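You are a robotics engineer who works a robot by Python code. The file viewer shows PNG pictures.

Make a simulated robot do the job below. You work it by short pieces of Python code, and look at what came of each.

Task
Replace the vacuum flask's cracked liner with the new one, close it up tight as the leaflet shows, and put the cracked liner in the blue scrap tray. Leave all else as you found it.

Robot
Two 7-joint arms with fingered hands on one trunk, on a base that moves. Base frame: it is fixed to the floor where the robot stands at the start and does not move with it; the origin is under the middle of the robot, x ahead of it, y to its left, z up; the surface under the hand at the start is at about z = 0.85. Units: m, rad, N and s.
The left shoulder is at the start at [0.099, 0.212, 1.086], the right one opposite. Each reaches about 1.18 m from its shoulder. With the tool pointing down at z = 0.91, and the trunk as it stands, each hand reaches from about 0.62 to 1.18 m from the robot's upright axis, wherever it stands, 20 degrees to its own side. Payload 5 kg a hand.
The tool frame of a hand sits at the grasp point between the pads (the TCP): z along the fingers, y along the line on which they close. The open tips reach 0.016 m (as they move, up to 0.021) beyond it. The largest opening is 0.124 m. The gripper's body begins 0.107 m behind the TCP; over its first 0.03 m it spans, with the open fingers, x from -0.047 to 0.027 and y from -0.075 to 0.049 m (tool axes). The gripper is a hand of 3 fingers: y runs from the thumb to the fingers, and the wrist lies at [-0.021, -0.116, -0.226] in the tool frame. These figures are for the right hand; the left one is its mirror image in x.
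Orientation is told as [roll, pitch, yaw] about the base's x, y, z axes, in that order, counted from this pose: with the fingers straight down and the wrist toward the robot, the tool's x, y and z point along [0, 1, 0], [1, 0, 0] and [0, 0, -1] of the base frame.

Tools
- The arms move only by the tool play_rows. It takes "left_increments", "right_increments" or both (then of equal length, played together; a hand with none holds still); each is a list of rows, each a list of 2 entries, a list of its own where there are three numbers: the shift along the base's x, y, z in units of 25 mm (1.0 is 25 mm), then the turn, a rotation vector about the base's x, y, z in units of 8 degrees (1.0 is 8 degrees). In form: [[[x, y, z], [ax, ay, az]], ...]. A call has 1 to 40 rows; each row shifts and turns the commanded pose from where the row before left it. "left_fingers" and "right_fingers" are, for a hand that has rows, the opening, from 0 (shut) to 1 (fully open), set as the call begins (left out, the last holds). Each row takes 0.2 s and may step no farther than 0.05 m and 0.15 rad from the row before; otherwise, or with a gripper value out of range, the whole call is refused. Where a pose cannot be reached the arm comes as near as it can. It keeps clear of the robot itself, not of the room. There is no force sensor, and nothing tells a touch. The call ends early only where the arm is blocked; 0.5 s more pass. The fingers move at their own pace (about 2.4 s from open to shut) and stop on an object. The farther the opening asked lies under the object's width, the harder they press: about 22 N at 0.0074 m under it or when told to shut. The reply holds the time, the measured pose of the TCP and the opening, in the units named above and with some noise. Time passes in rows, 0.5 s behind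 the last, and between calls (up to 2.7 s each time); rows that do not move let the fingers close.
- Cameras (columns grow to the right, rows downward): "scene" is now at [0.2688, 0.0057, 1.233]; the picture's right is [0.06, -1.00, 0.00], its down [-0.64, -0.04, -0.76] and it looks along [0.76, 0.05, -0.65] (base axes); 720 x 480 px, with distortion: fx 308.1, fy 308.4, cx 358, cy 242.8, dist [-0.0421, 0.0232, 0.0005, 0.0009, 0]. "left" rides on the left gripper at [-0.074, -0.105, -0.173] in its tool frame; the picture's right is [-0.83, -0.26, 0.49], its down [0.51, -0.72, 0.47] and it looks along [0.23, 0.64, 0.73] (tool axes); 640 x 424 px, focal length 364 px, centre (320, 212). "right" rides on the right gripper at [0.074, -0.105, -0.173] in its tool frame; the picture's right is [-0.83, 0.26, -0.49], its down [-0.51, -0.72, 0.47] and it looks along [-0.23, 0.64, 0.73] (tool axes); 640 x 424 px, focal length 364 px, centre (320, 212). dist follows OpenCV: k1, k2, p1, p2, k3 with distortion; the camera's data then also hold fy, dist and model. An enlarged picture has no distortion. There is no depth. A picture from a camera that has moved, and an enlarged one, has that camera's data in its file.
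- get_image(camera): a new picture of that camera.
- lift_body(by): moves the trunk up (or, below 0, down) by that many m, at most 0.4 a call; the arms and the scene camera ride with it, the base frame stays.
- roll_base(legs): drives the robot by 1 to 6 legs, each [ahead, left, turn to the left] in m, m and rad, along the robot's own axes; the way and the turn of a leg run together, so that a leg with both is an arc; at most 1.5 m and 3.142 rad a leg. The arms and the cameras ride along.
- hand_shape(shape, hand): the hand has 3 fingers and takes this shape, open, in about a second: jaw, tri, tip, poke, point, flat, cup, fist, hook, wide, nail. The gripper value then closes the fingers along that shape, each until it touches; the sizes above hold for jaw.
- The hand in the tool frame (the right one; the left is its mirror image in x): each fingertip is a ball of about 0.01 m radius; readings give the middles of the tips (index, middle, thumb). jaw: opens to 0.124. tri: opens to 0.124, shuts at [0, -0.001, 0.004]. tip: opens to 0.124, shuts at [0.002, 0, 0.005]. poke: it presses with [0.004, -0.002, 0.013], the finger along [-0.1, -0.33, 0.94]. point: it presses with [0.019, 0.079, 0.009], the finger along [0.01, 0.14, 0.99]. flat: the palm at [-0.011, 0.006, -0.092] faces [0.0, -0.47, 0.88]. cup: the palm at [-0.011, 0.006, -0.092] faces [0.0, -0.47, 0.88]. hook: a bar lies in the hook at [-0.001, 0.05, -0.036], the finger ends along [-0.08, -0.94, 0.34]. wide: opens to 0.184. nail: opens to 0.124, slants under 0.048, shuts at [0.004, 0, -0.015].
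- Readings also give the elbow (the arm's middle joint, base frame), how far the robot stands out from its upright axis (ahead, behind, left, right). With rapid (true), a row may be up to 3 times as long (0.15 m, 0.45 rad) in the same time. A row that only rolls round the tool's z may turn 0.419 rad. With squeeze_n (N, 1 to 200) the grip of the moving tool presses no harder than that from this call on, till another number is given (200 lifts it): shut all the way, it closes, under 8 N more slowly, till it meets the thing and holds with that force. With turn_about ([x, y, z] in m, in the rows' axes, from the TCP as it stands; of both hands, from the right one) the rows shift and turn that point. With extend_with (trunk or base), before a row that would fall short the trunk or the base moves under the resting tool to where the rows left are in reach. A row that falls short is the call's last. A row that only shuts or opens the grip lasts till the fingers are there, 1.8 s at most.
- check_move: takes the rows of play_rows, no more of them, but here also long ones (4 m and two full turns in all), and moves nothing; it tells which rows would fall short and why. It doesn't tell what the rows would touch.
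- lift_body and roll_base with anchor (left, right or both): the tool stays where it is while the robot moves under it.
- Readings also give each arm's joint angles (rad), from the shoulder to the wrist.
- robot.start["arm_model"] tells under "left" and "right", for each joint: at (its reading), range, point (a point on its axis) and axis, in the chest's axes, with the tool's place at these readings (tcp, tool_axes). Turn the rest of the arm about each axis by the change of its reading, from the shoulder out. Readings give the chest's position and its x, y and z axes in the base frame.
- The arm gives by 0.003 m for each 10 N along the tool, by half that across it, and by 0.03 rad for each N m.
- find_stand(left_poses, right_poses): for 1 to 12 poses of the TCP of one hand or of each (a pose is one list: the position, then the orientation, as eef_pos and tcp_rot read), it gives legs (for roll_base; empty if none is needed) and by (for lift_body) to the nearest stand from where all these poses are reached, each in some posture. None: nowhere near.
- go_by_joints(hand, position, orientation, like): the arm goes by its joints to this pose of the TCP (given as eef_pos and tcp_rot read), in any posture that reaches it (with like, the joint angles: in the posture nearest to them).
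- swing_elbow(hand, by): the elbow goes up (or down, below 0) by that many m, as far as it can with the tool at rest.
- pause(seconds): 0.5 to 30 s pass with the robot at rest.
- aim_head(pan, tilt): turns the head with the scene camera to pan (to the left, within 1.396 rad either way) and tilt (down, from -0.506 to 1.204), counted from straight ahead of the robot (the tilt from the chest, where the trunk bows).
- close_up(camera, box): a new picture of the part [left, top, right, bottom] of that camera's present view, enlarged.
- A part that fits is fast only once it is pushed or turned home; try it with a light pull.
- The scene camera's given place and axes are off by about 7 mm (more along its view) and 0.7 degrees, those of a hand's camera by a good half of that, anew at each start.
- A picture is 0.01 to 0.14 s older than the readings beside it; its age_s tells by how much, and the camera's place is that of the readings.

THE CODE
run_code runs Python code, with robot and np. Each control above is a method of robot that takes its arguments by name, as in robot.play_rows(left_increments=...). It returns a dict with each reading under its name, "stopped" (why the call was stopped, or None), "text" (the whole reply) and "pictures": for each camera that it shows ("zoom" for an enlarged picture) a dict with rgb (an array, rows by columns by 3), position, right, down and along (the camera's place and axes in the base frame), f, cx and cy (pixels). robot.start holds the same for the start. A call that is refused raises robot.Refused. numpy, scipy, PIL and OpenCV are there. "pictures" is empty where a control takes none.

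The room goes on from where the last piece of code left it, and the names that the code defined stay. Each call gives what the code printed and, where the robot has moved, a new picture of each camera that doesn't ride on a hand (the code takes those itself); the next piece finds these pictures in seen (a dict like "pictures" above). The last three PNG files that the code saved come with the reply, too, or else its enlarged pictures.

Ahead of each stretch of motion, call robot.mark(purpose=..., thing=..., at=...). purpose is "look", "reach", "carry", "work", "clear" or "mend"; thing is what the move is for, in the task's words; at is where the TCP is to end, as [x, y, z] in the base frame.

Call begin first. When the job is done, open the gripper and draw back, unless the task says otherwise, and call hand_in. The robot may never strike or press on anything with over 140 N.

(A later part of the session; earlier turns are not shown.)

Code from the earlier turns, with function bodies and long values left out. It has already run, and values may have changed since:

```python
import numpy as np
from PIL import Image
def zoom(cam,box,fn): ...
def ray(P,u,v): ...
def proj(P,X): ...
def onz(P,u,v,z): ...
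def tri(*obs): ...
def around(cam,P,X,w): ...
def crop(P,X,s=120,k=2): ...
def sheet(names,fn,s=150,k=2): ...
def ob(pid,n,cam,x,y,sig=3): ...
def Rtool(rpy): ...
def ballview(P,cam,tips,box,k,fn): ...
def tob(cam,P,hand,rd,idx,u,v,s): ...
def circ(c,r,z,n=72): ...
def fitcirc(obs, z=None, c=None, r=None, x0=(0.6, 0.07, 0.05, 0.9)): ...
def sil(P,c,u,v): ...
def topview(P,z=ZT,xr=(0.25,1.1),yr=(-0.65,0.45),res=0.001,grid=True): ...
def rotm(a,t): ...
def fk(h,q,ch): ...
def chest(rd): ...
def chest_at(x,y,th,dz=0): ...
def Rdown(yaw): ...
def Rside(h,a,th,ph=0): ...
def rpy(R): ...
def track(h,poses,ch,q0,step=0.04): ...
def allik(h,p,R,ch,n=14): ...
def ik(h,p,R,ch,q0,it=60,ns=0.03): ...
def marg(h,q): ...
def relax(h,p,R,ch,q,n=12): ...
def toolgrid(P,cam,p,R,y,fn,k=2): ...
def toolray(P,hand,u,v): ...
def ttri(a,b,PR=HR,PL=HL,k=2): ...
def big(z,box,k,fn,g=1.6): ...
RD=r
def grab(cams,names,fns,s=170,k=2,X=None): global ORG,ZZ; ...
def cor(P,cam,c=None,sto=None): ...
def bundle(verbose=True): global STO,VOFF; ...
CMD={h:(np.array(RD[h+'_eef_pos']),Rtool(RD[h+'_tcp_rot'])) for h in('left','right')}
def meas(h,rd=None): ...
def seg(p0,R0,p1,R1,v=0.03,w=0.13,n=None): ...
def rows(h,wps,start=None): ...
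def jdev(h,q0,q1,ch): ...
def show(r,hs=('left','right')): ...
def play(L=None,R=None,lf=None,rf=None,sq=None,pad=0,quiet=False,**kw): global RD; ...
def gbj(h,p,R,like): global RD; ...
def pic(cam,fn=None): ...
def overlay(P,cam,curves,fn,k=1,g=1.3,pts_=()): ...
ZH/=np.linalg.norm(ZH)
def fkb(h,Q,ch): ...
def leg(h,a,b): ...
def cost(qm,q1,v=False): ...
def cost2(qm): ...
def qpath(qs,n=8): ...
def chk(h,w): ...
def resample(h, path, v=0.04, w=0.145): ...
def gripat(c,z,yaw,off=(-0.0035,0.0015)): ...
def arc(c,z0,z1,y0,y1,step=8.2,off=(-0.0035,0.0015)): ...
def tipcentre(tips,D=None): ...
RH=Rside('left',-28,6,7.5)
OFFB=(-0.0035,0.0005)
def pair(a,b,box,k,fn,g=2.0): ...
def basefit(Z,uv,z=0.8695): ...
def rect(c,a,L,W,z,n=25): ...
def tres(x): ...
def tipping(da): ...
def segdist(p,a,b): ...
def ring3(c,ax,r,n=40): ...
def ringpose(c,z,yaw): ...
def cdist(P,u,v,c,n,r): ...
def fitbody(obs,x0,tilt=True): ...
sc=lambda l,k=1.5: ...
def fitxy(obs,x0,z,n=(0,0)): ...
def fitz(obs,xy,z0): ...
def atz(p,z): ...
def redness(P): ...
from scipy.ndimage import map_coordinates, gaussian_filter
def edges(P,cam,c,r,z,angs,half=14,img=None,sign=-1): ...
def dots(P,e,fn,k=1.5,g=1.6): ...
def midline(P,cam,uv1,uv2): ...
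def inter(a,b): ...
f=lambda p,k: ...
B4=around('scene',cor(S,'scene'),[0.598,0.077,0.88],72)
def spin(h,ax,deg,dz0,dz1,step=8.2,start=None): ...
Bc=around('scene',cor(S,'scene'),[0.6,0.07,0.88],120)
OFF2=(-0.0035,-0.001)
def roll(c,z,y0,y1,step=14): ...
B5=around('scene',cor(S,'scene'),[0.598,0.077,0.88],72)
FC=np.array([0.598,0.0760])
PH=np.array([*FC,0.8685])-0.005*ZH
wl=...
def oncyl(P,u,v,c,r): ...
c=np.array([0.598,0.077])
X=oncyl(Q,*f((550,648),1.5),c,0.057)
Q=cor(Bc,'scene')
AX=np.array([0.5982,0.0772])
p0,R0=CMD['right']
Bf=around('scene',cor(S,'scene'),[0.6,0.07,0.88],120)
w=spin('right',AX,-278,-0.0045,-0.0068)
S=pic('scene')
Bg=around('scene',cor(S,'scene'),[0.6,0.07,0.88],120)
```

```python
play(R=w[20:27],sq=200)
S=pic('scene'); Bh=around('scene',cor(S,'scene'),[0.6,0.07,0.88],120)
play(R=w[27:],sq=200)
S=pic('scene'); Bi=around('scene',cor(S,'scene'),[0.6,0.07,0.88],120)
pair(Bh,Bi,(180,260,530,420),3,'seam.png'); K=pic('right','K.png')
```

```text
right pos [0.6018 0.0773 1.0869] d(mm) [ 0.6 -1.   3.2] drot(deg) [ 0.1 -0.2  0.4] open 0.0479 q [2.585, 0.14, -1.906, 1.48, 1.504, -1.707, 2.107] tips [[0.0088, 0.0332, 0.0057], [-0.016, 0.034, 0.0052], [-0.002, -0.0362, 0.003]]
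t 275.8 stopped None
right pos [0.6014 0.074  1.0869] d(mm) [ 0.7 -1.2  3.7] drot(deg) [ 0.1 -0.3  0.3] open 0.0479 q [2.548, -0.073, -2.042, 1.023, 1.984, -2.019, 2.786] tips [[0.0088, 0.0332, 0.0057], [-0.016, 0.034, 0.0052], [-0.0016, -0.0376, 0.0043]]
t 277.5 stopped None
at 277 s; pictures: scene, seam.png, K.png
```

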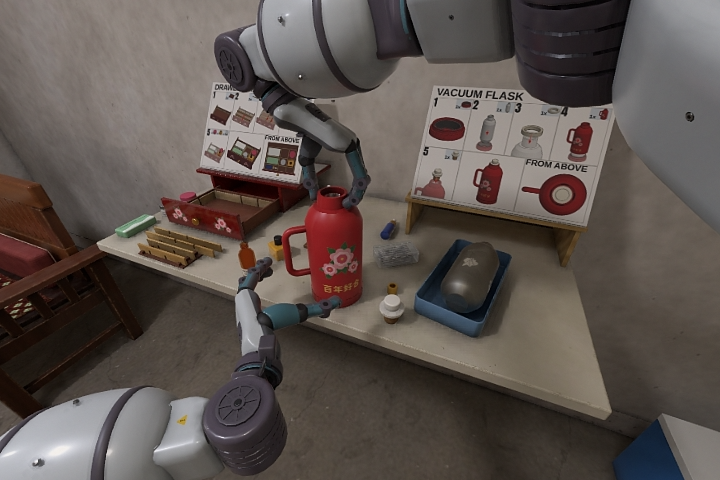

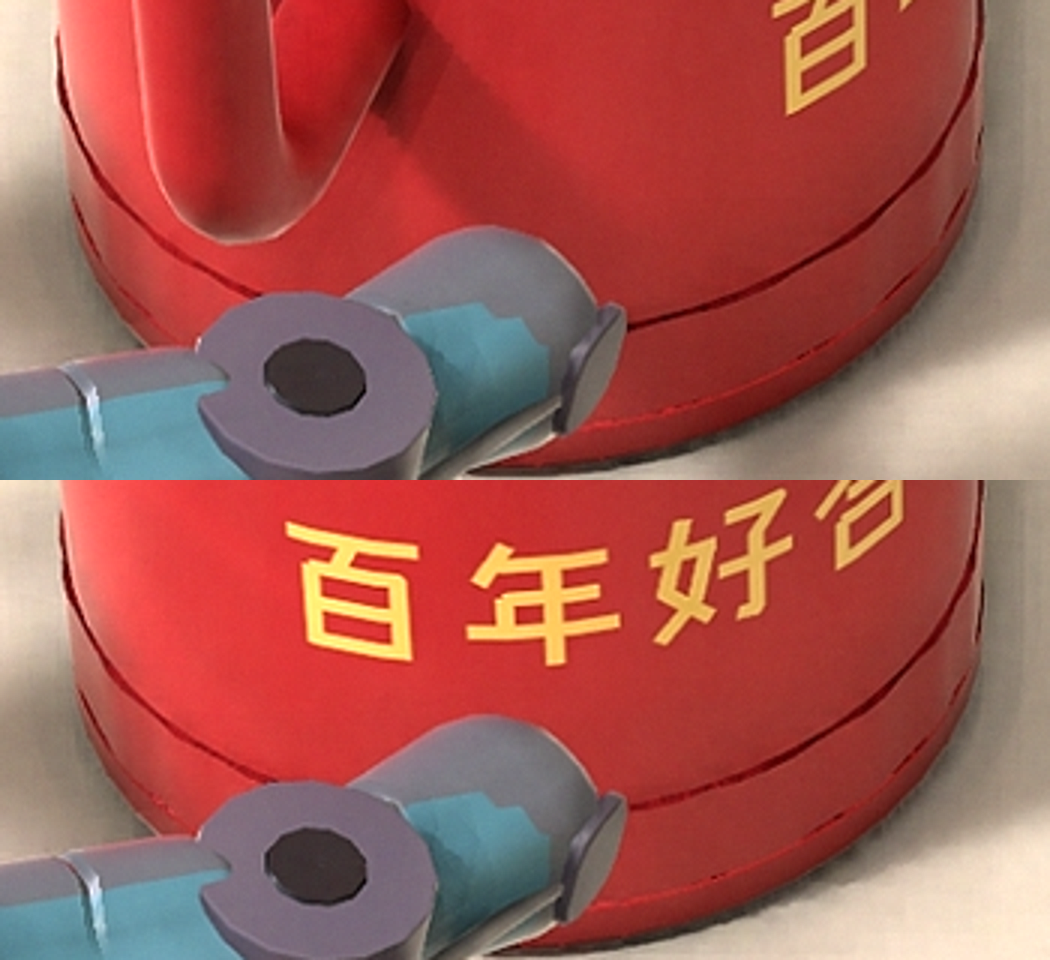

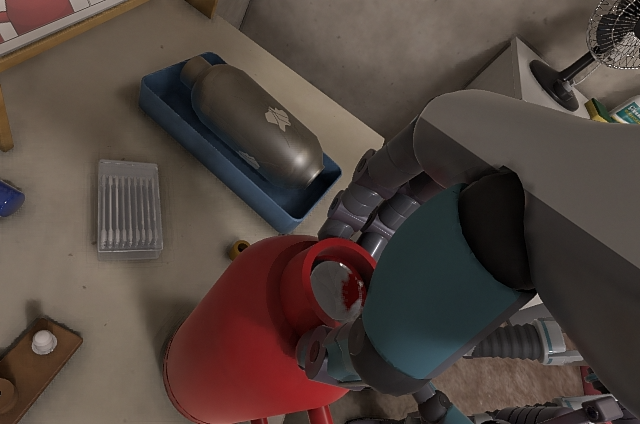

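```python
B6=around('scene',cor(S,'scene'),[0.598,0.09,0.96],200)
def handle(c,az):
    a=np.radians(az); pts=[(r,0.9175) for r in np.linspace(0.057,0.088,6)]+[(0.1,z) for z in np.linspace(0.93,1.015,12)]+[(r,1.028) for r in np.linspace(0.057,0.088,6)]
    return np.array([[c[0]+r*np.cos(a),c[1]+r*np.sin(a),z] for r,z in pts])
FC=np.array([0.5985,0.0750])
overlay(B6,'scene',[circ(FC,0.0583,0.8695),circ(FC,0.028,1.093),handle(FC,112)],'B2.png',1.5,1.6)
B5=around('scene',cor(S,'scene'),[0.598,0.077,0.88],72)
overlay(B5,'scene',[circ(FC,0.0583,0.8695),circ(FC,0.058,0.849)],'B3.png',1.3,2.0)
PH=np.array([*FC,0.8685])-0.005*ZH
wl=[(PH-0.104*ZH+[0,0,0.04],Rside('left',-29,6,6),dict(n=4)),(PH-0.098*ZH+[0,0,0.014],RH,dict(n=3)),(PH-0.08*ZH+[0,0,0.006],RH,dict(n=2)),(PH-0.03*ZH+[0,0,0.003],RH,dict(n=5)),(PH+[0,0,0.001],RH,dict(n=4))]
print(chk('left',wl))
for p,R,_ in wl:
    t=p+np.array(RD['left_fingertips'])@R.T; print(np.round(t,4).tolist(),np.round(np.linalg.norm(t[:,:2]-FC,axis=1),4))
```

```text
every row is in reach
[[0.542, 0.1954, 0.9255], [0.5406, 0.2, 0.9015], [0.4599, 0.0561, 0.9001]] [0.133  0.1378 0.1399]
[[0.546, 0.1927, 0.9016], [0.5449, 0.1979, 0.8776], [0.4663, 0.0529, 0.8719]] [0.1289 0.1341 0.134 ]
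[[0.5619, 0.1843, 0.8936], [0.5608, 0.1895, 0.8696], [0.4822, 0.0444, 0.8639]] [0.1152 0.1205 0.1202]
[[0.6061, 0.1608, 0.8906], [0.605, 0.166, 0.8666], [0.5264, 0.021, 0.8609]] [0.0861 0.0912 0.0901]
[[0.6325, 0.1467, 0.8886], [0.6314, 0.1519, 0.8646], [0.5529, 0.0069, 0.8589]] [0.0794 0.0837 0.082 ]
at 277 s; pictures: scene, B2.png, B3.png
```

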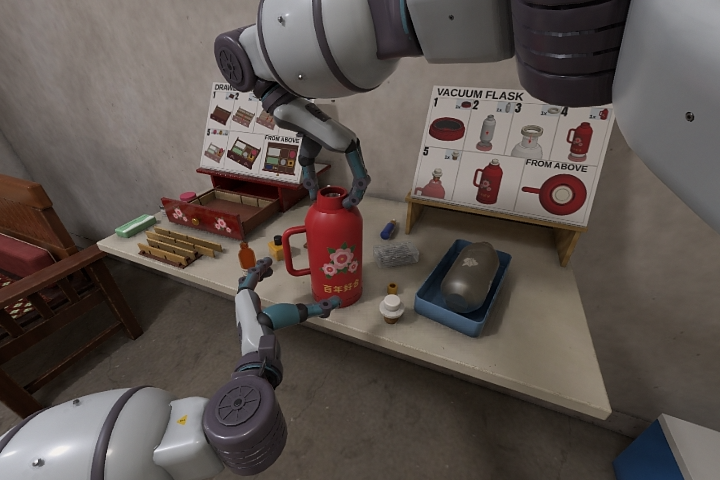

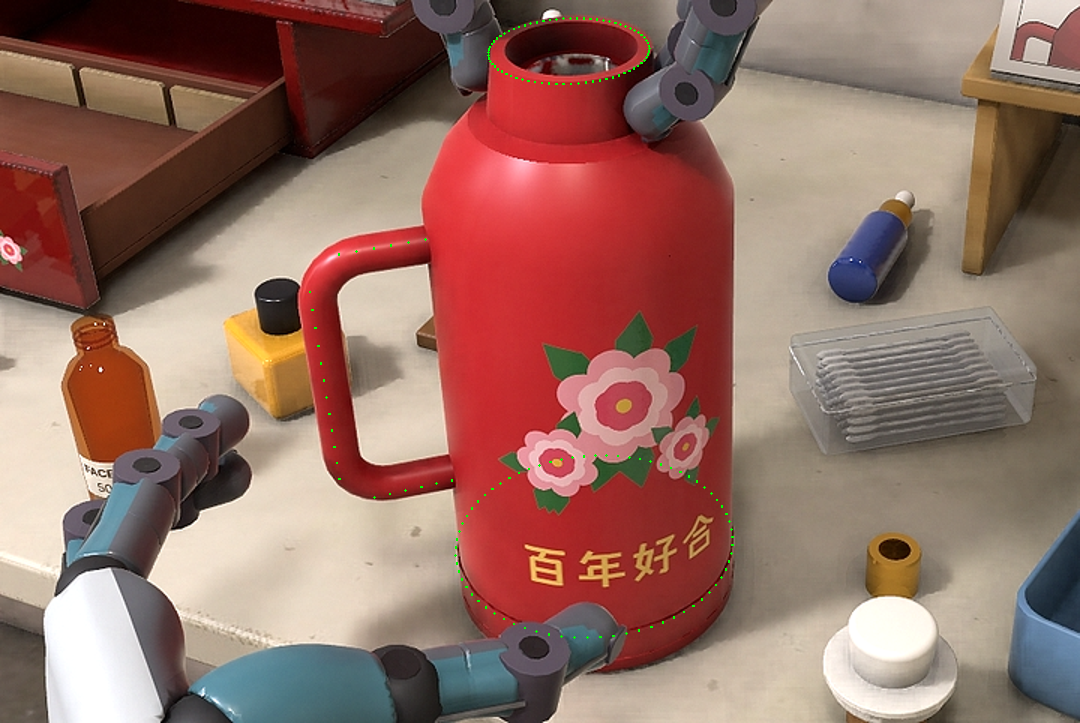

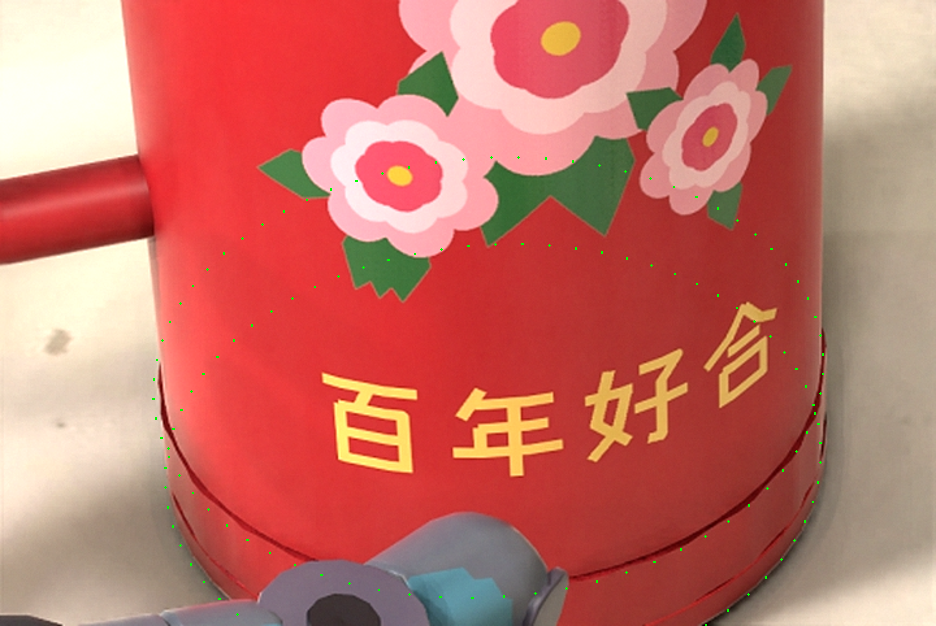

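```python
FC=np.array([0.5988,0.0748])
PH=np.array([*FC,0.8685])-0.005*ZH
wl=[(PH-0.104*ZH+[0,0,0.04],Rside('left',-29,6,6),dict(n=4)),(PH-0.098*ZH+[0,0,0.014],RH,dict(n=3)),(PH-0.08*ZH+[0,0,0.006],RH,dict(n=2)),(PH-0.03*ZH+[0,0,0.003],RH,dict(n=5)),(PH+[0,0,0.001],RH,dict(n=4))]
p0,R0=CMD['right']; AXR=FC+[-0.0002,0.0008]
wr=[(p0+[0,0,0.004],R0,dict(n=2)),(atz(AXR,1.092),Rdown(-106),dict(n=1))]+roll(AXR,1.092,-106,6)+[(*gripat(AXR,1.075,14,OFFB),dict(n=2)),(*gripat(AXR,1.038,20,OFFB),dict(n=5))]
print(len(rows('right',wr)),chk('right',wr),chk('left',wl))
robot.mark(purpose='reach',thing="flask: its base (left) and its shell (right), to tighten",at=[*wr[-1][0]])
play(L=wl,R=wr,lf=0.75,rf=1.0,sq=200)
S=pic('scene'); B6=around('scene',cor(S,'scene'),[0.598,0.09,0.96],220)
overlay(B6,'scene',[circ(FC,0.0583,0.8695),circ(FC,0.028,1.093),handle(FC,109)],'B2.png',1.5,1.6)
K=pic('right','K.png'); Lc=pic('left','L.png')
```

```text
18 every row is in reach every row is in reach
left pos [0.5923 0.0773 0.8696] d(mm) [-2.1  0.2  0.1] drot(deg) [-0.3  0.1  0. ] open 0.1367 q [0.937, 0.548, -0.876, 1.993, -0.806, -1.143, 2.745] tips [[-0.0085, 0.0778, -0.0004], [0.0156, 0.0786, 0.0011], [0.0, -0.0805, -0.0006]]
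right pos [0.5983 0.0779 1.036 ] d(mm) [ 1.4 -0.8 -2. ] drot(deg) [-0.2  0.2 -0.2] open 0.1183 q [2.489, 0.429, -1.864, 1.733, 1.316, -1.028, 1.086] tips [[0.0092, 0.0715, 0.0042], [-0.0157, 0.0721, 0.0058], [-0.0004, -0.0728, 0.0019]]
t 282.2 stopped None
at 282 s; pictures: scene, B2.png, K.png, L.png
```

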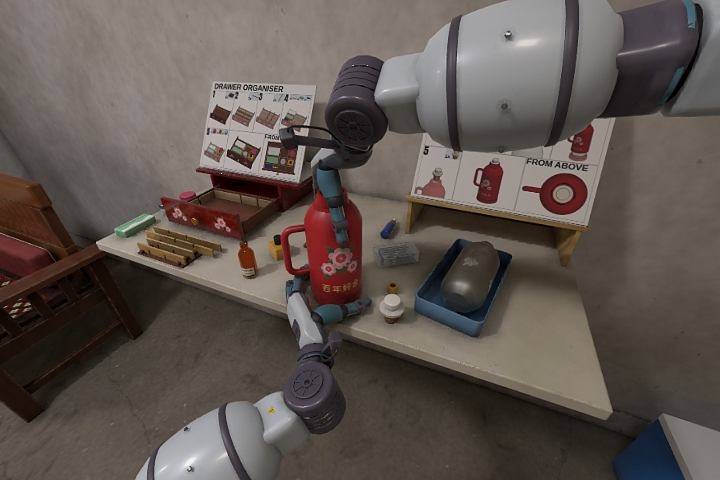

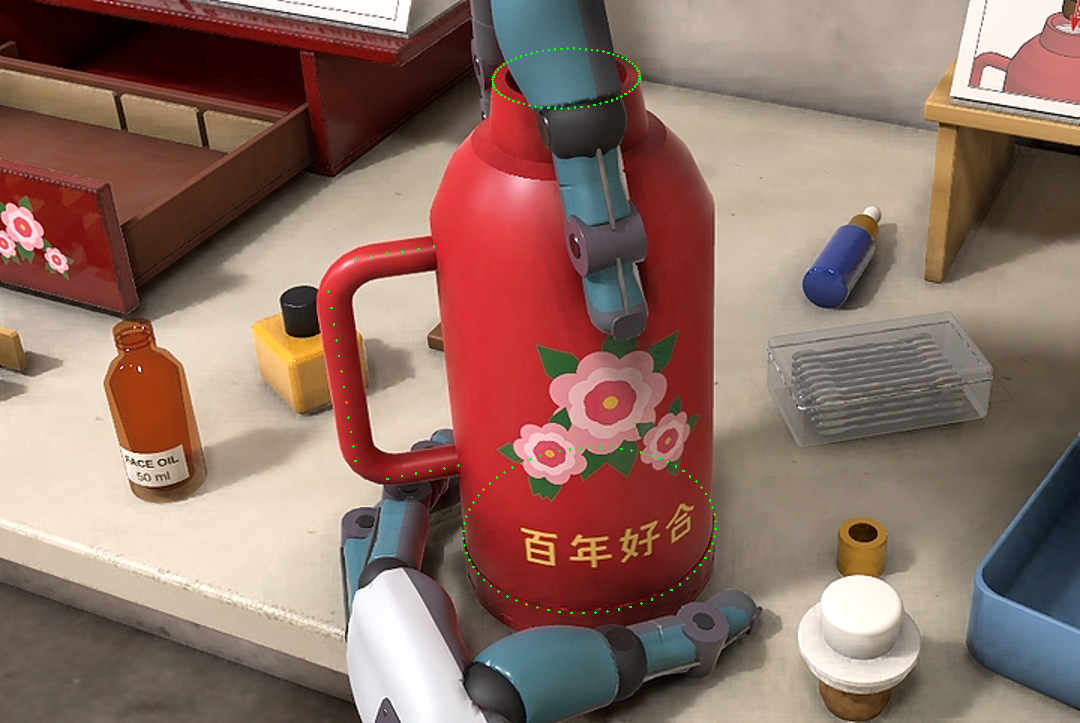

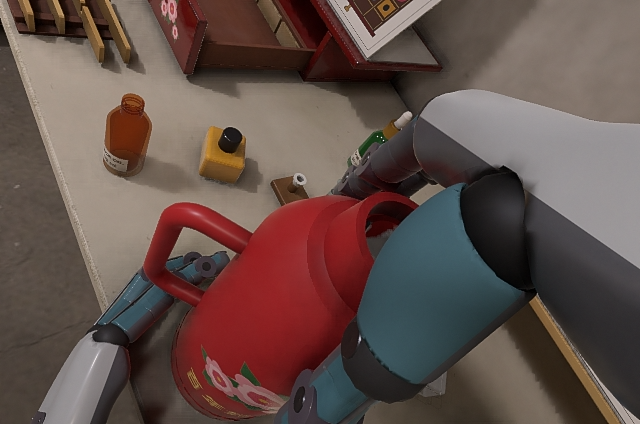

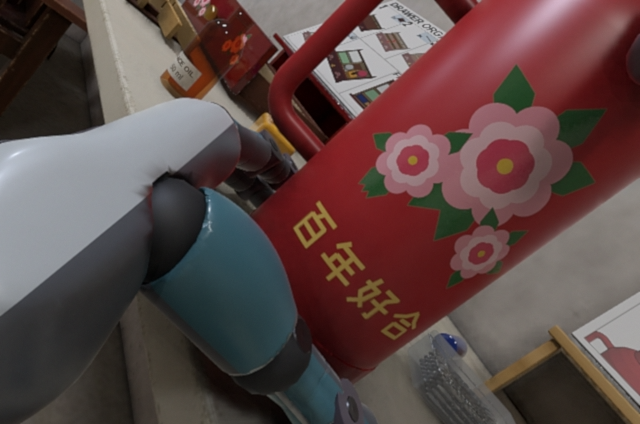

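```python
play(L=[(PH+[0.0018,-0.0005,0.0],RH,dict(n=2))],R=[(*CMD['right'],dict(n=2))],lf=0.0,rf=0.0,sq=200,pad=7)
S=pic('scene'); T0=around('scene',cor(S,'scene'),[0.598,0.077,0.885],110); big(T0,(0,0,720,480),1.5,'B2.png',2.0)
K=pic('right','K.png'); K0=K; RD0=RD
```

```text
left pos [0.5947 0.0775 0.8684] d(mm) [-1.5  0.9 -0.1] drot(deg) [-0.3  0.1  0. ] open 0.1111 q [0.939, 0.545, -0.874, 1.984, -0.808, -1.136, 2.749] tips [[-0.0084, 0.0672, 0.005], [0.0158, 0.0633, 0.0049], [-0.0002, -0.0659, 0.0046]]
right pos [0.5985 0.0777 1.0355] d(mm) [ 1.6 -1.  -2.5] drot(deg) [-0.1  0.1 -0.2] open 0.1046 q [2.489, 0.429, -1.864, 1.733, 1.314, -1.026, 1.086] tips [[0.0083, 0.0628, 0.0053], [-0.016, 0.0632, 0.0046], [0.0003, -0.062, 0.0033]]
t 284.2 stopped None
at 284 s; pictures: scene, B2.png, K.png
```

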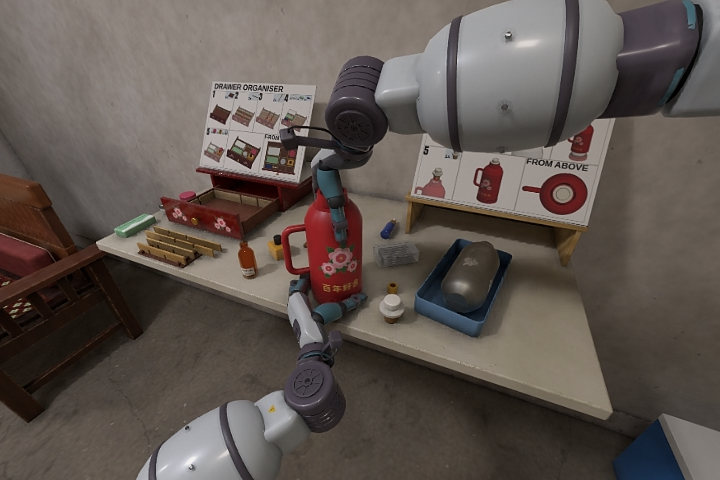

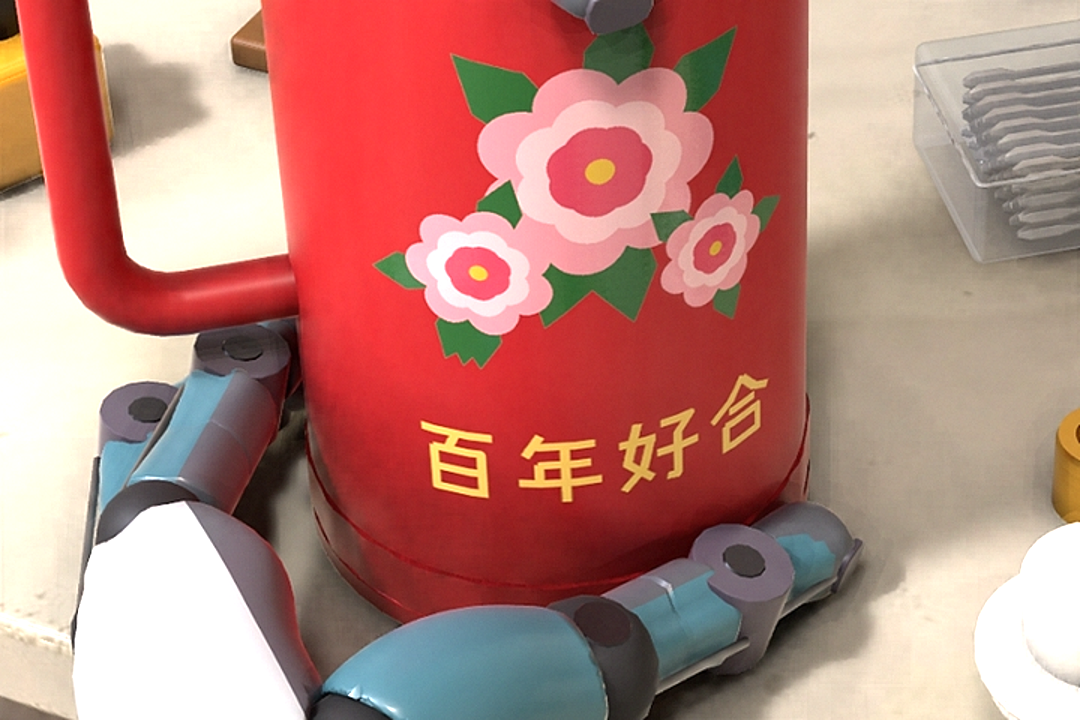

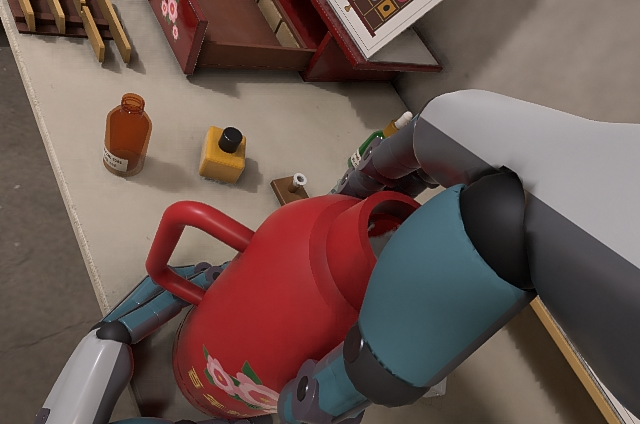

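```python
def rib(): 
    S=pic('scene'); return S,around('scene',cor(S,'scene'),[0.555,0.095,0.872],48)
S,Ra=rib()
w=spin('right',FC+[-0.0012,0.0012],-12,-0.005,-0.008,step=3)
robot.mark(purpose='work',thing='shell: tighten it on the base',at=[*w[-1][0]])
play(R=w,sq=200); show(RD,['left'])
S,Rb=rib(); pair(Ra,Rb,(60,80,660,420),2,'seam.png',2.5); K=pic('right','K.png')
```

```text
right pos [0.5974 0.0782 1.0343] d(mm) [-0.1 -0.6  4.3] drot(deg) [ 0.2 -0.3  1.6] open 0.1044 q [2.506, 0.394, -1.883, 1.744, 1.264, -1.117, 1.304] tips [[0.0083, 0.0628, 0.0053], [-0.0156, 0.0642, 0.0041], [-0.0048, -0.0615, 0.0029]]
t 285.5 stopped None
left pos [0.5952 0.0768 0.8679] d(mm) [-1.   0.2 -0.6] drot(deg) [-0.3  0.3 -1.4] open 0.1112 q [0.941, 0.557, -0.874, 1.988, -0.791, -1.114, 2.751] tips [[-0.0084, 0.0672, 0.005], [0.0157, 0.0612, 0.0046], [-0.0002, -0.0659, 0.0046]]
t 285.5 stopped None
at 285 s; pictures: scene, seam.png, K.png
```

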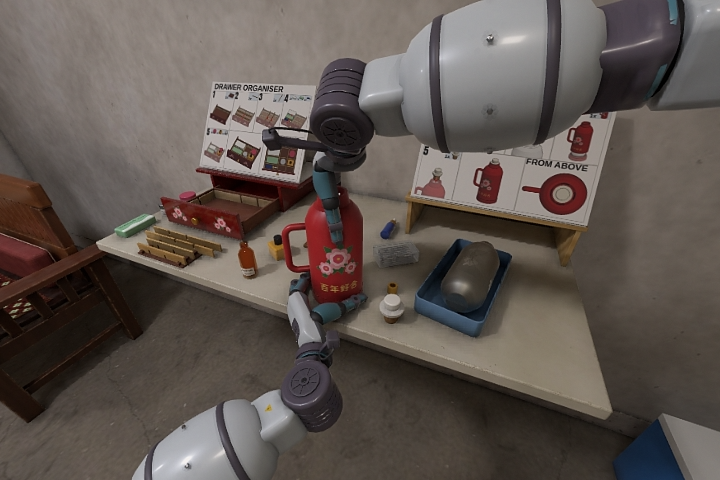

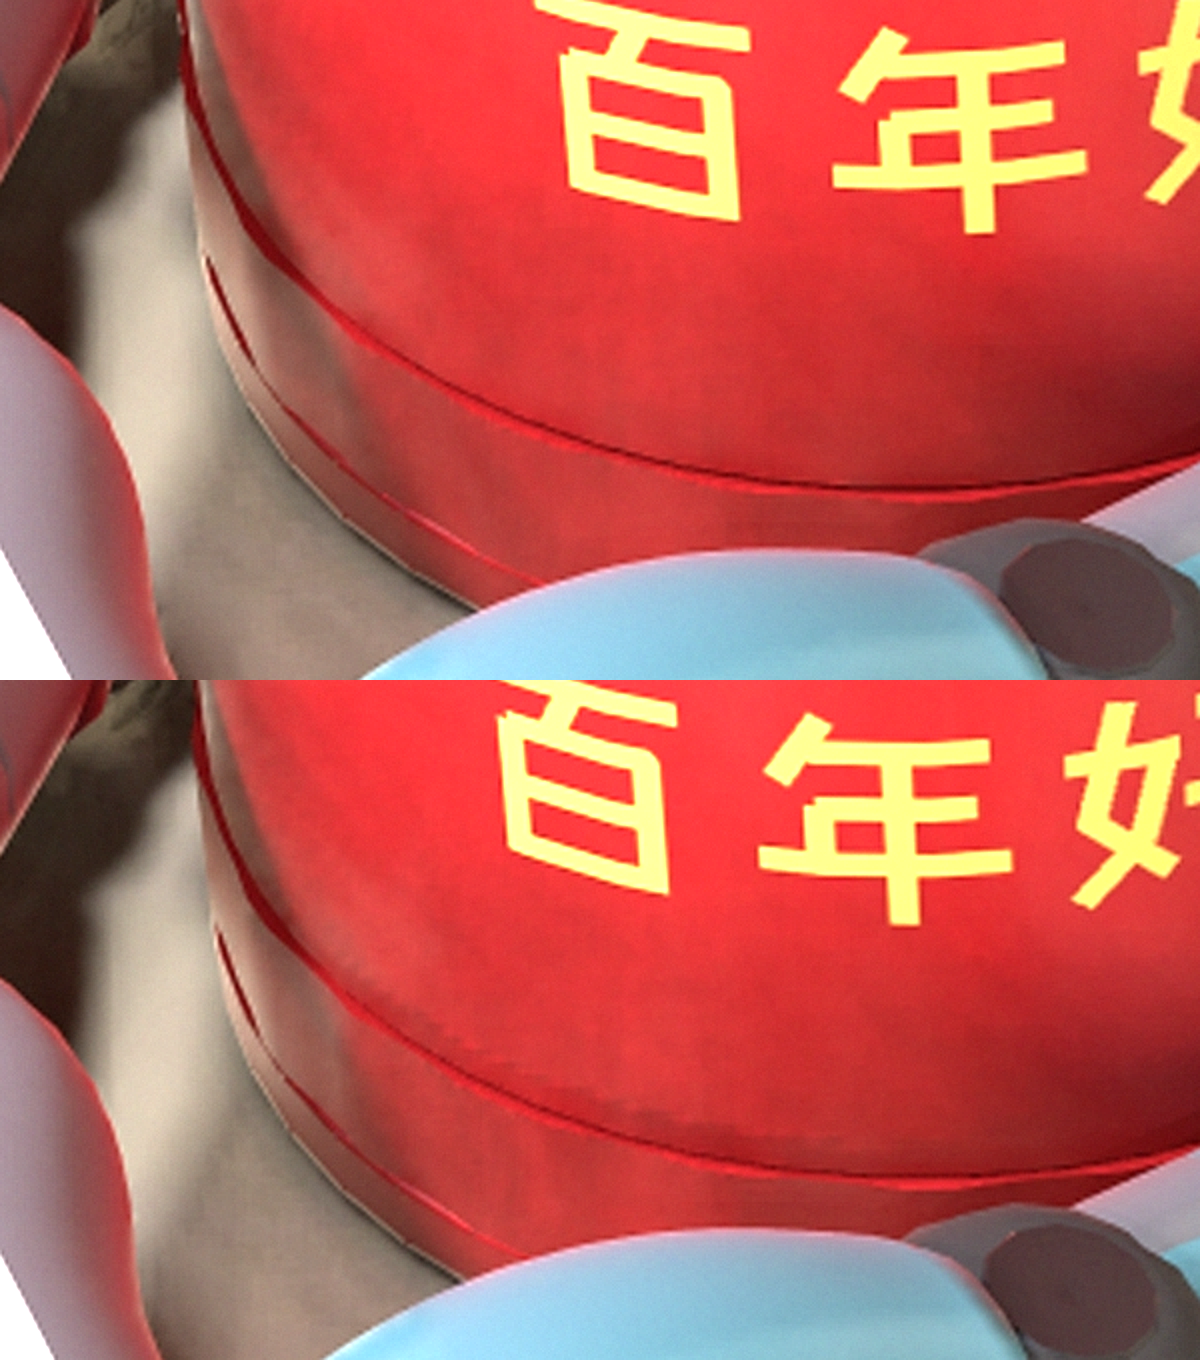

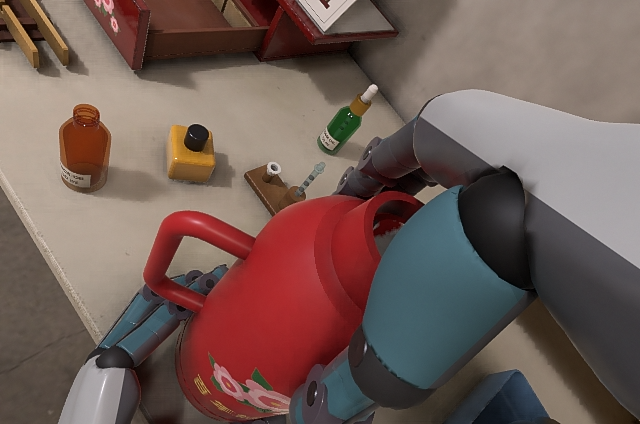

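```python
w=spin('right',FC+[-0.0012,0.0012],-8,-0.0005,-0.002,step=2.7)
play(R=w,sq=200); show(RD,['left'])
S,Rc=rib(); pair(Rb,Rc,(60,80,660,420),2,'seam.png',2.5); K=pic('right','K.png')
def unwrap(Z,c,a0=120,a1=215,z0=0.847,z1=0.905,r=0.058,k=12):
    Q=cor(Z,'scene'); A=np.radians(np.arange(a0,a1,1/k)); zz=np.arange(z1,z0,-0.0002)
    X=np.stack([c[0]+r*np.cos(A)[None]+0*zz[:,None],c[1]+r*np.sin(A)[None]+0*zz[:,None],zz[:,None]+0*A[None]],-1).reshape(-1,3)
    uv=proj(Q,X); o=np.stack([map_coordinates(Z['rgb'][...,i].astype(float),[uv[:,1],uv[:,0]],order=1) for i in range(3)],-1)
    return o.reshape(len(zz),len(A),3)
Image.fromarray(np.clip(np.concatenate([unwrap(z,FC) for z in (Ra,Rb,Rc)],0)*2.2,0,255).astype(np.uint8)).save('unw.png')
```

```text
right pos [0.5982 0.0763 1.0345] d(mm) [ 0.3 -2.5  6.5] drot(deg) [ 0.2 -0.1  2. ] open 0.1044 q [2.524, 0.365, -1.901, 1.733, 1.262, -1.183, 1.438] tips [[0.008, 0.0621, 0.005], [-0.0149, 0.0625, 0.0049], [-0.0018, -0.0624, 0.0023]]
t 286.6 stopped None
left pos [0.5947 0.077  0.8682] d(mm) [-1.5  0.4 -0.3] drot(deg) [-0.4  0.3 -1.6] open 0.1119 q [0.942, 0.56, -0.874, 1.99, -0.787, -1.11, 2.751] tips [[-0.0076, 0.066, 0.0053], [0.0157, 0.0612, 0.0046], [-0.0005, -0.0659, 0.0036]]
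t 286.6 stopped None
at 287 s; pictures: scene, seam.png, K.png, unw.png
```

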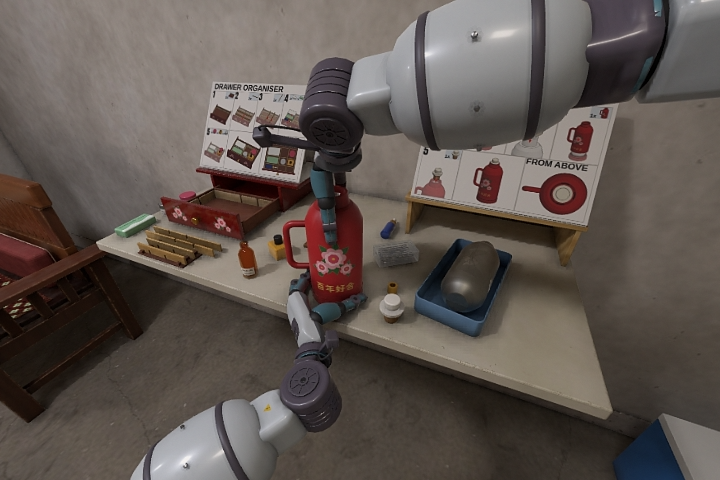

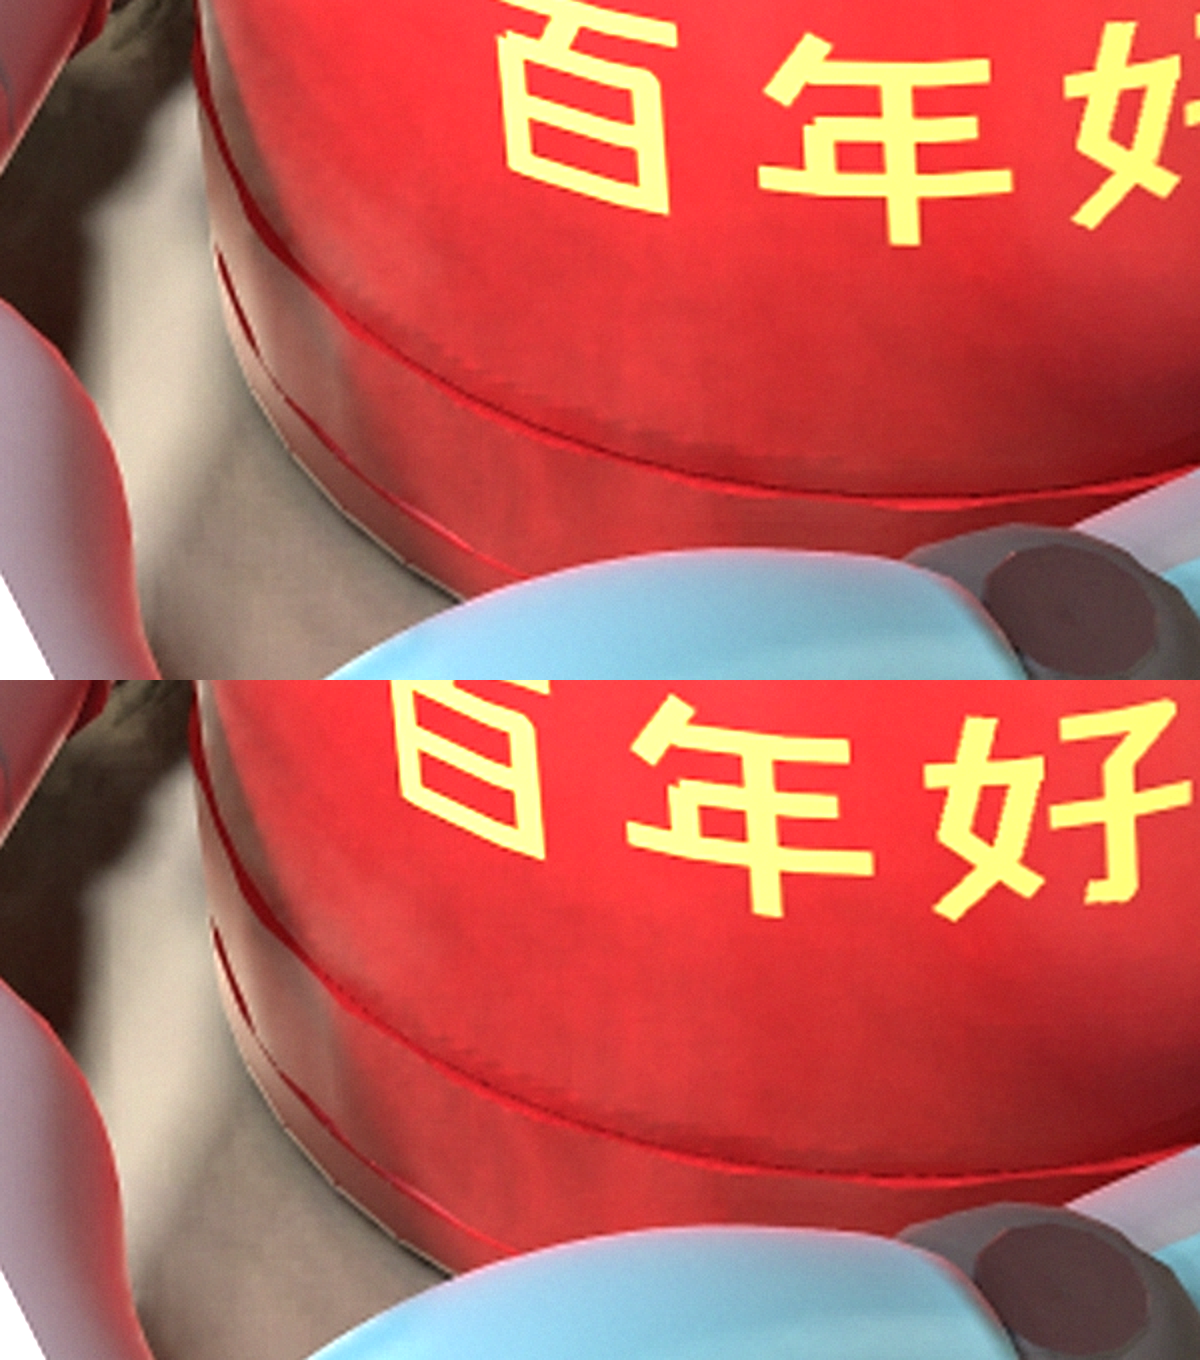

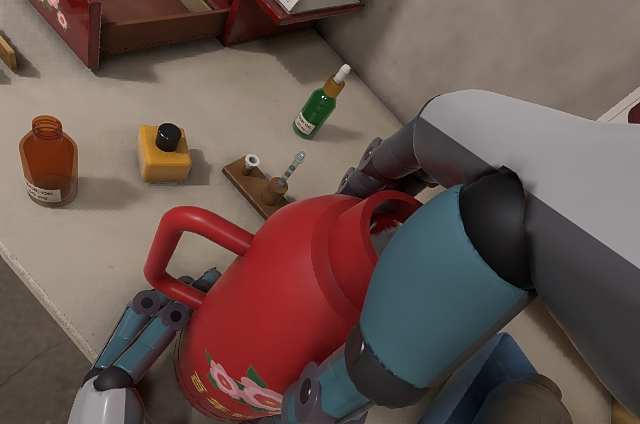

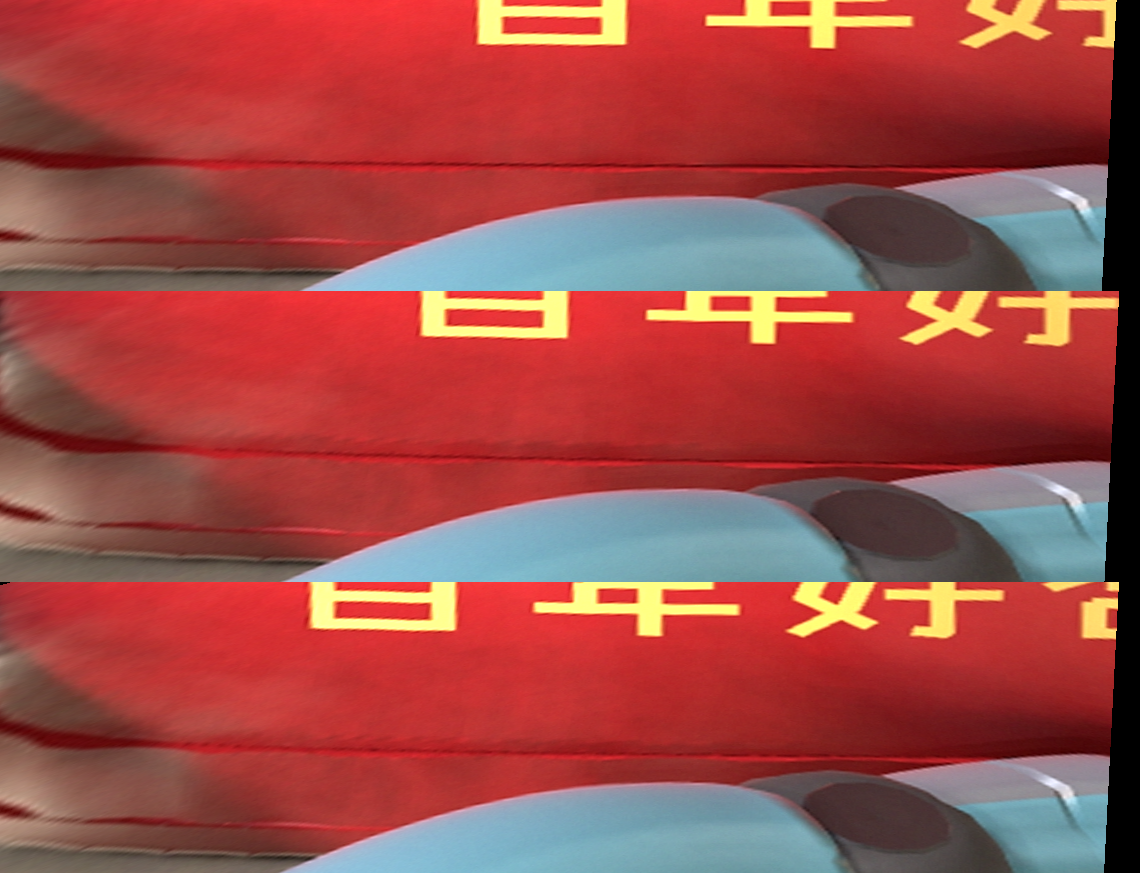

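```python
w=spin('right',FC+[-0.0012,0.0012],-12,0,-0.0003,step=3)
play(R=w,sq=200); show(RD,['left'])
S,Rd=rib(); pair(Rc,Rd,(60,80,660,420),2,'seam.png',2.5); K=pic('right','K.png')
Image.fromarray(np.clip(np.concatenate([unwrap(z,FC+[0,-0.001],a0=110) for z in (Rb,Rc,Rd)],0)*2.2,0,255).astype(np.uint8)).save('unw.png')
```

```text
right pos [0.5996 0.0787 1.0337] d(mm) [1.1 0.  6. ] drot(deg) [ 0.3 -0.4  2.7] open 0.1045 q [2.525, 0.319, -1.902, 1.714, 1.262, -1.306, 1.623] tips [[0.0094, 0.0623, 0.0047], [-0.0158, 0.0638, 0.0058], [-0.0024, -0.0628, 0.0026]]
t 287.8 stopped None
left pos [0.5938 0.0763 0.8691] d(mm) [-2.4 -0.3  0.6] drot(deg) [-0.5  0.3 -2.1] open 0.1119 q [0.942, 0.565, -0.874, 1.993, -0.782, -1.101, 2.752] tips [[-0.0076, 0.066, 0.0053], [0.0157, 0.0612, 0.0046], [-0.0004, -0.0671, 0.0035]]
t 287.8 stopped None
at 288 s; pictures: scene, seam.png, K.png, unw.png
```

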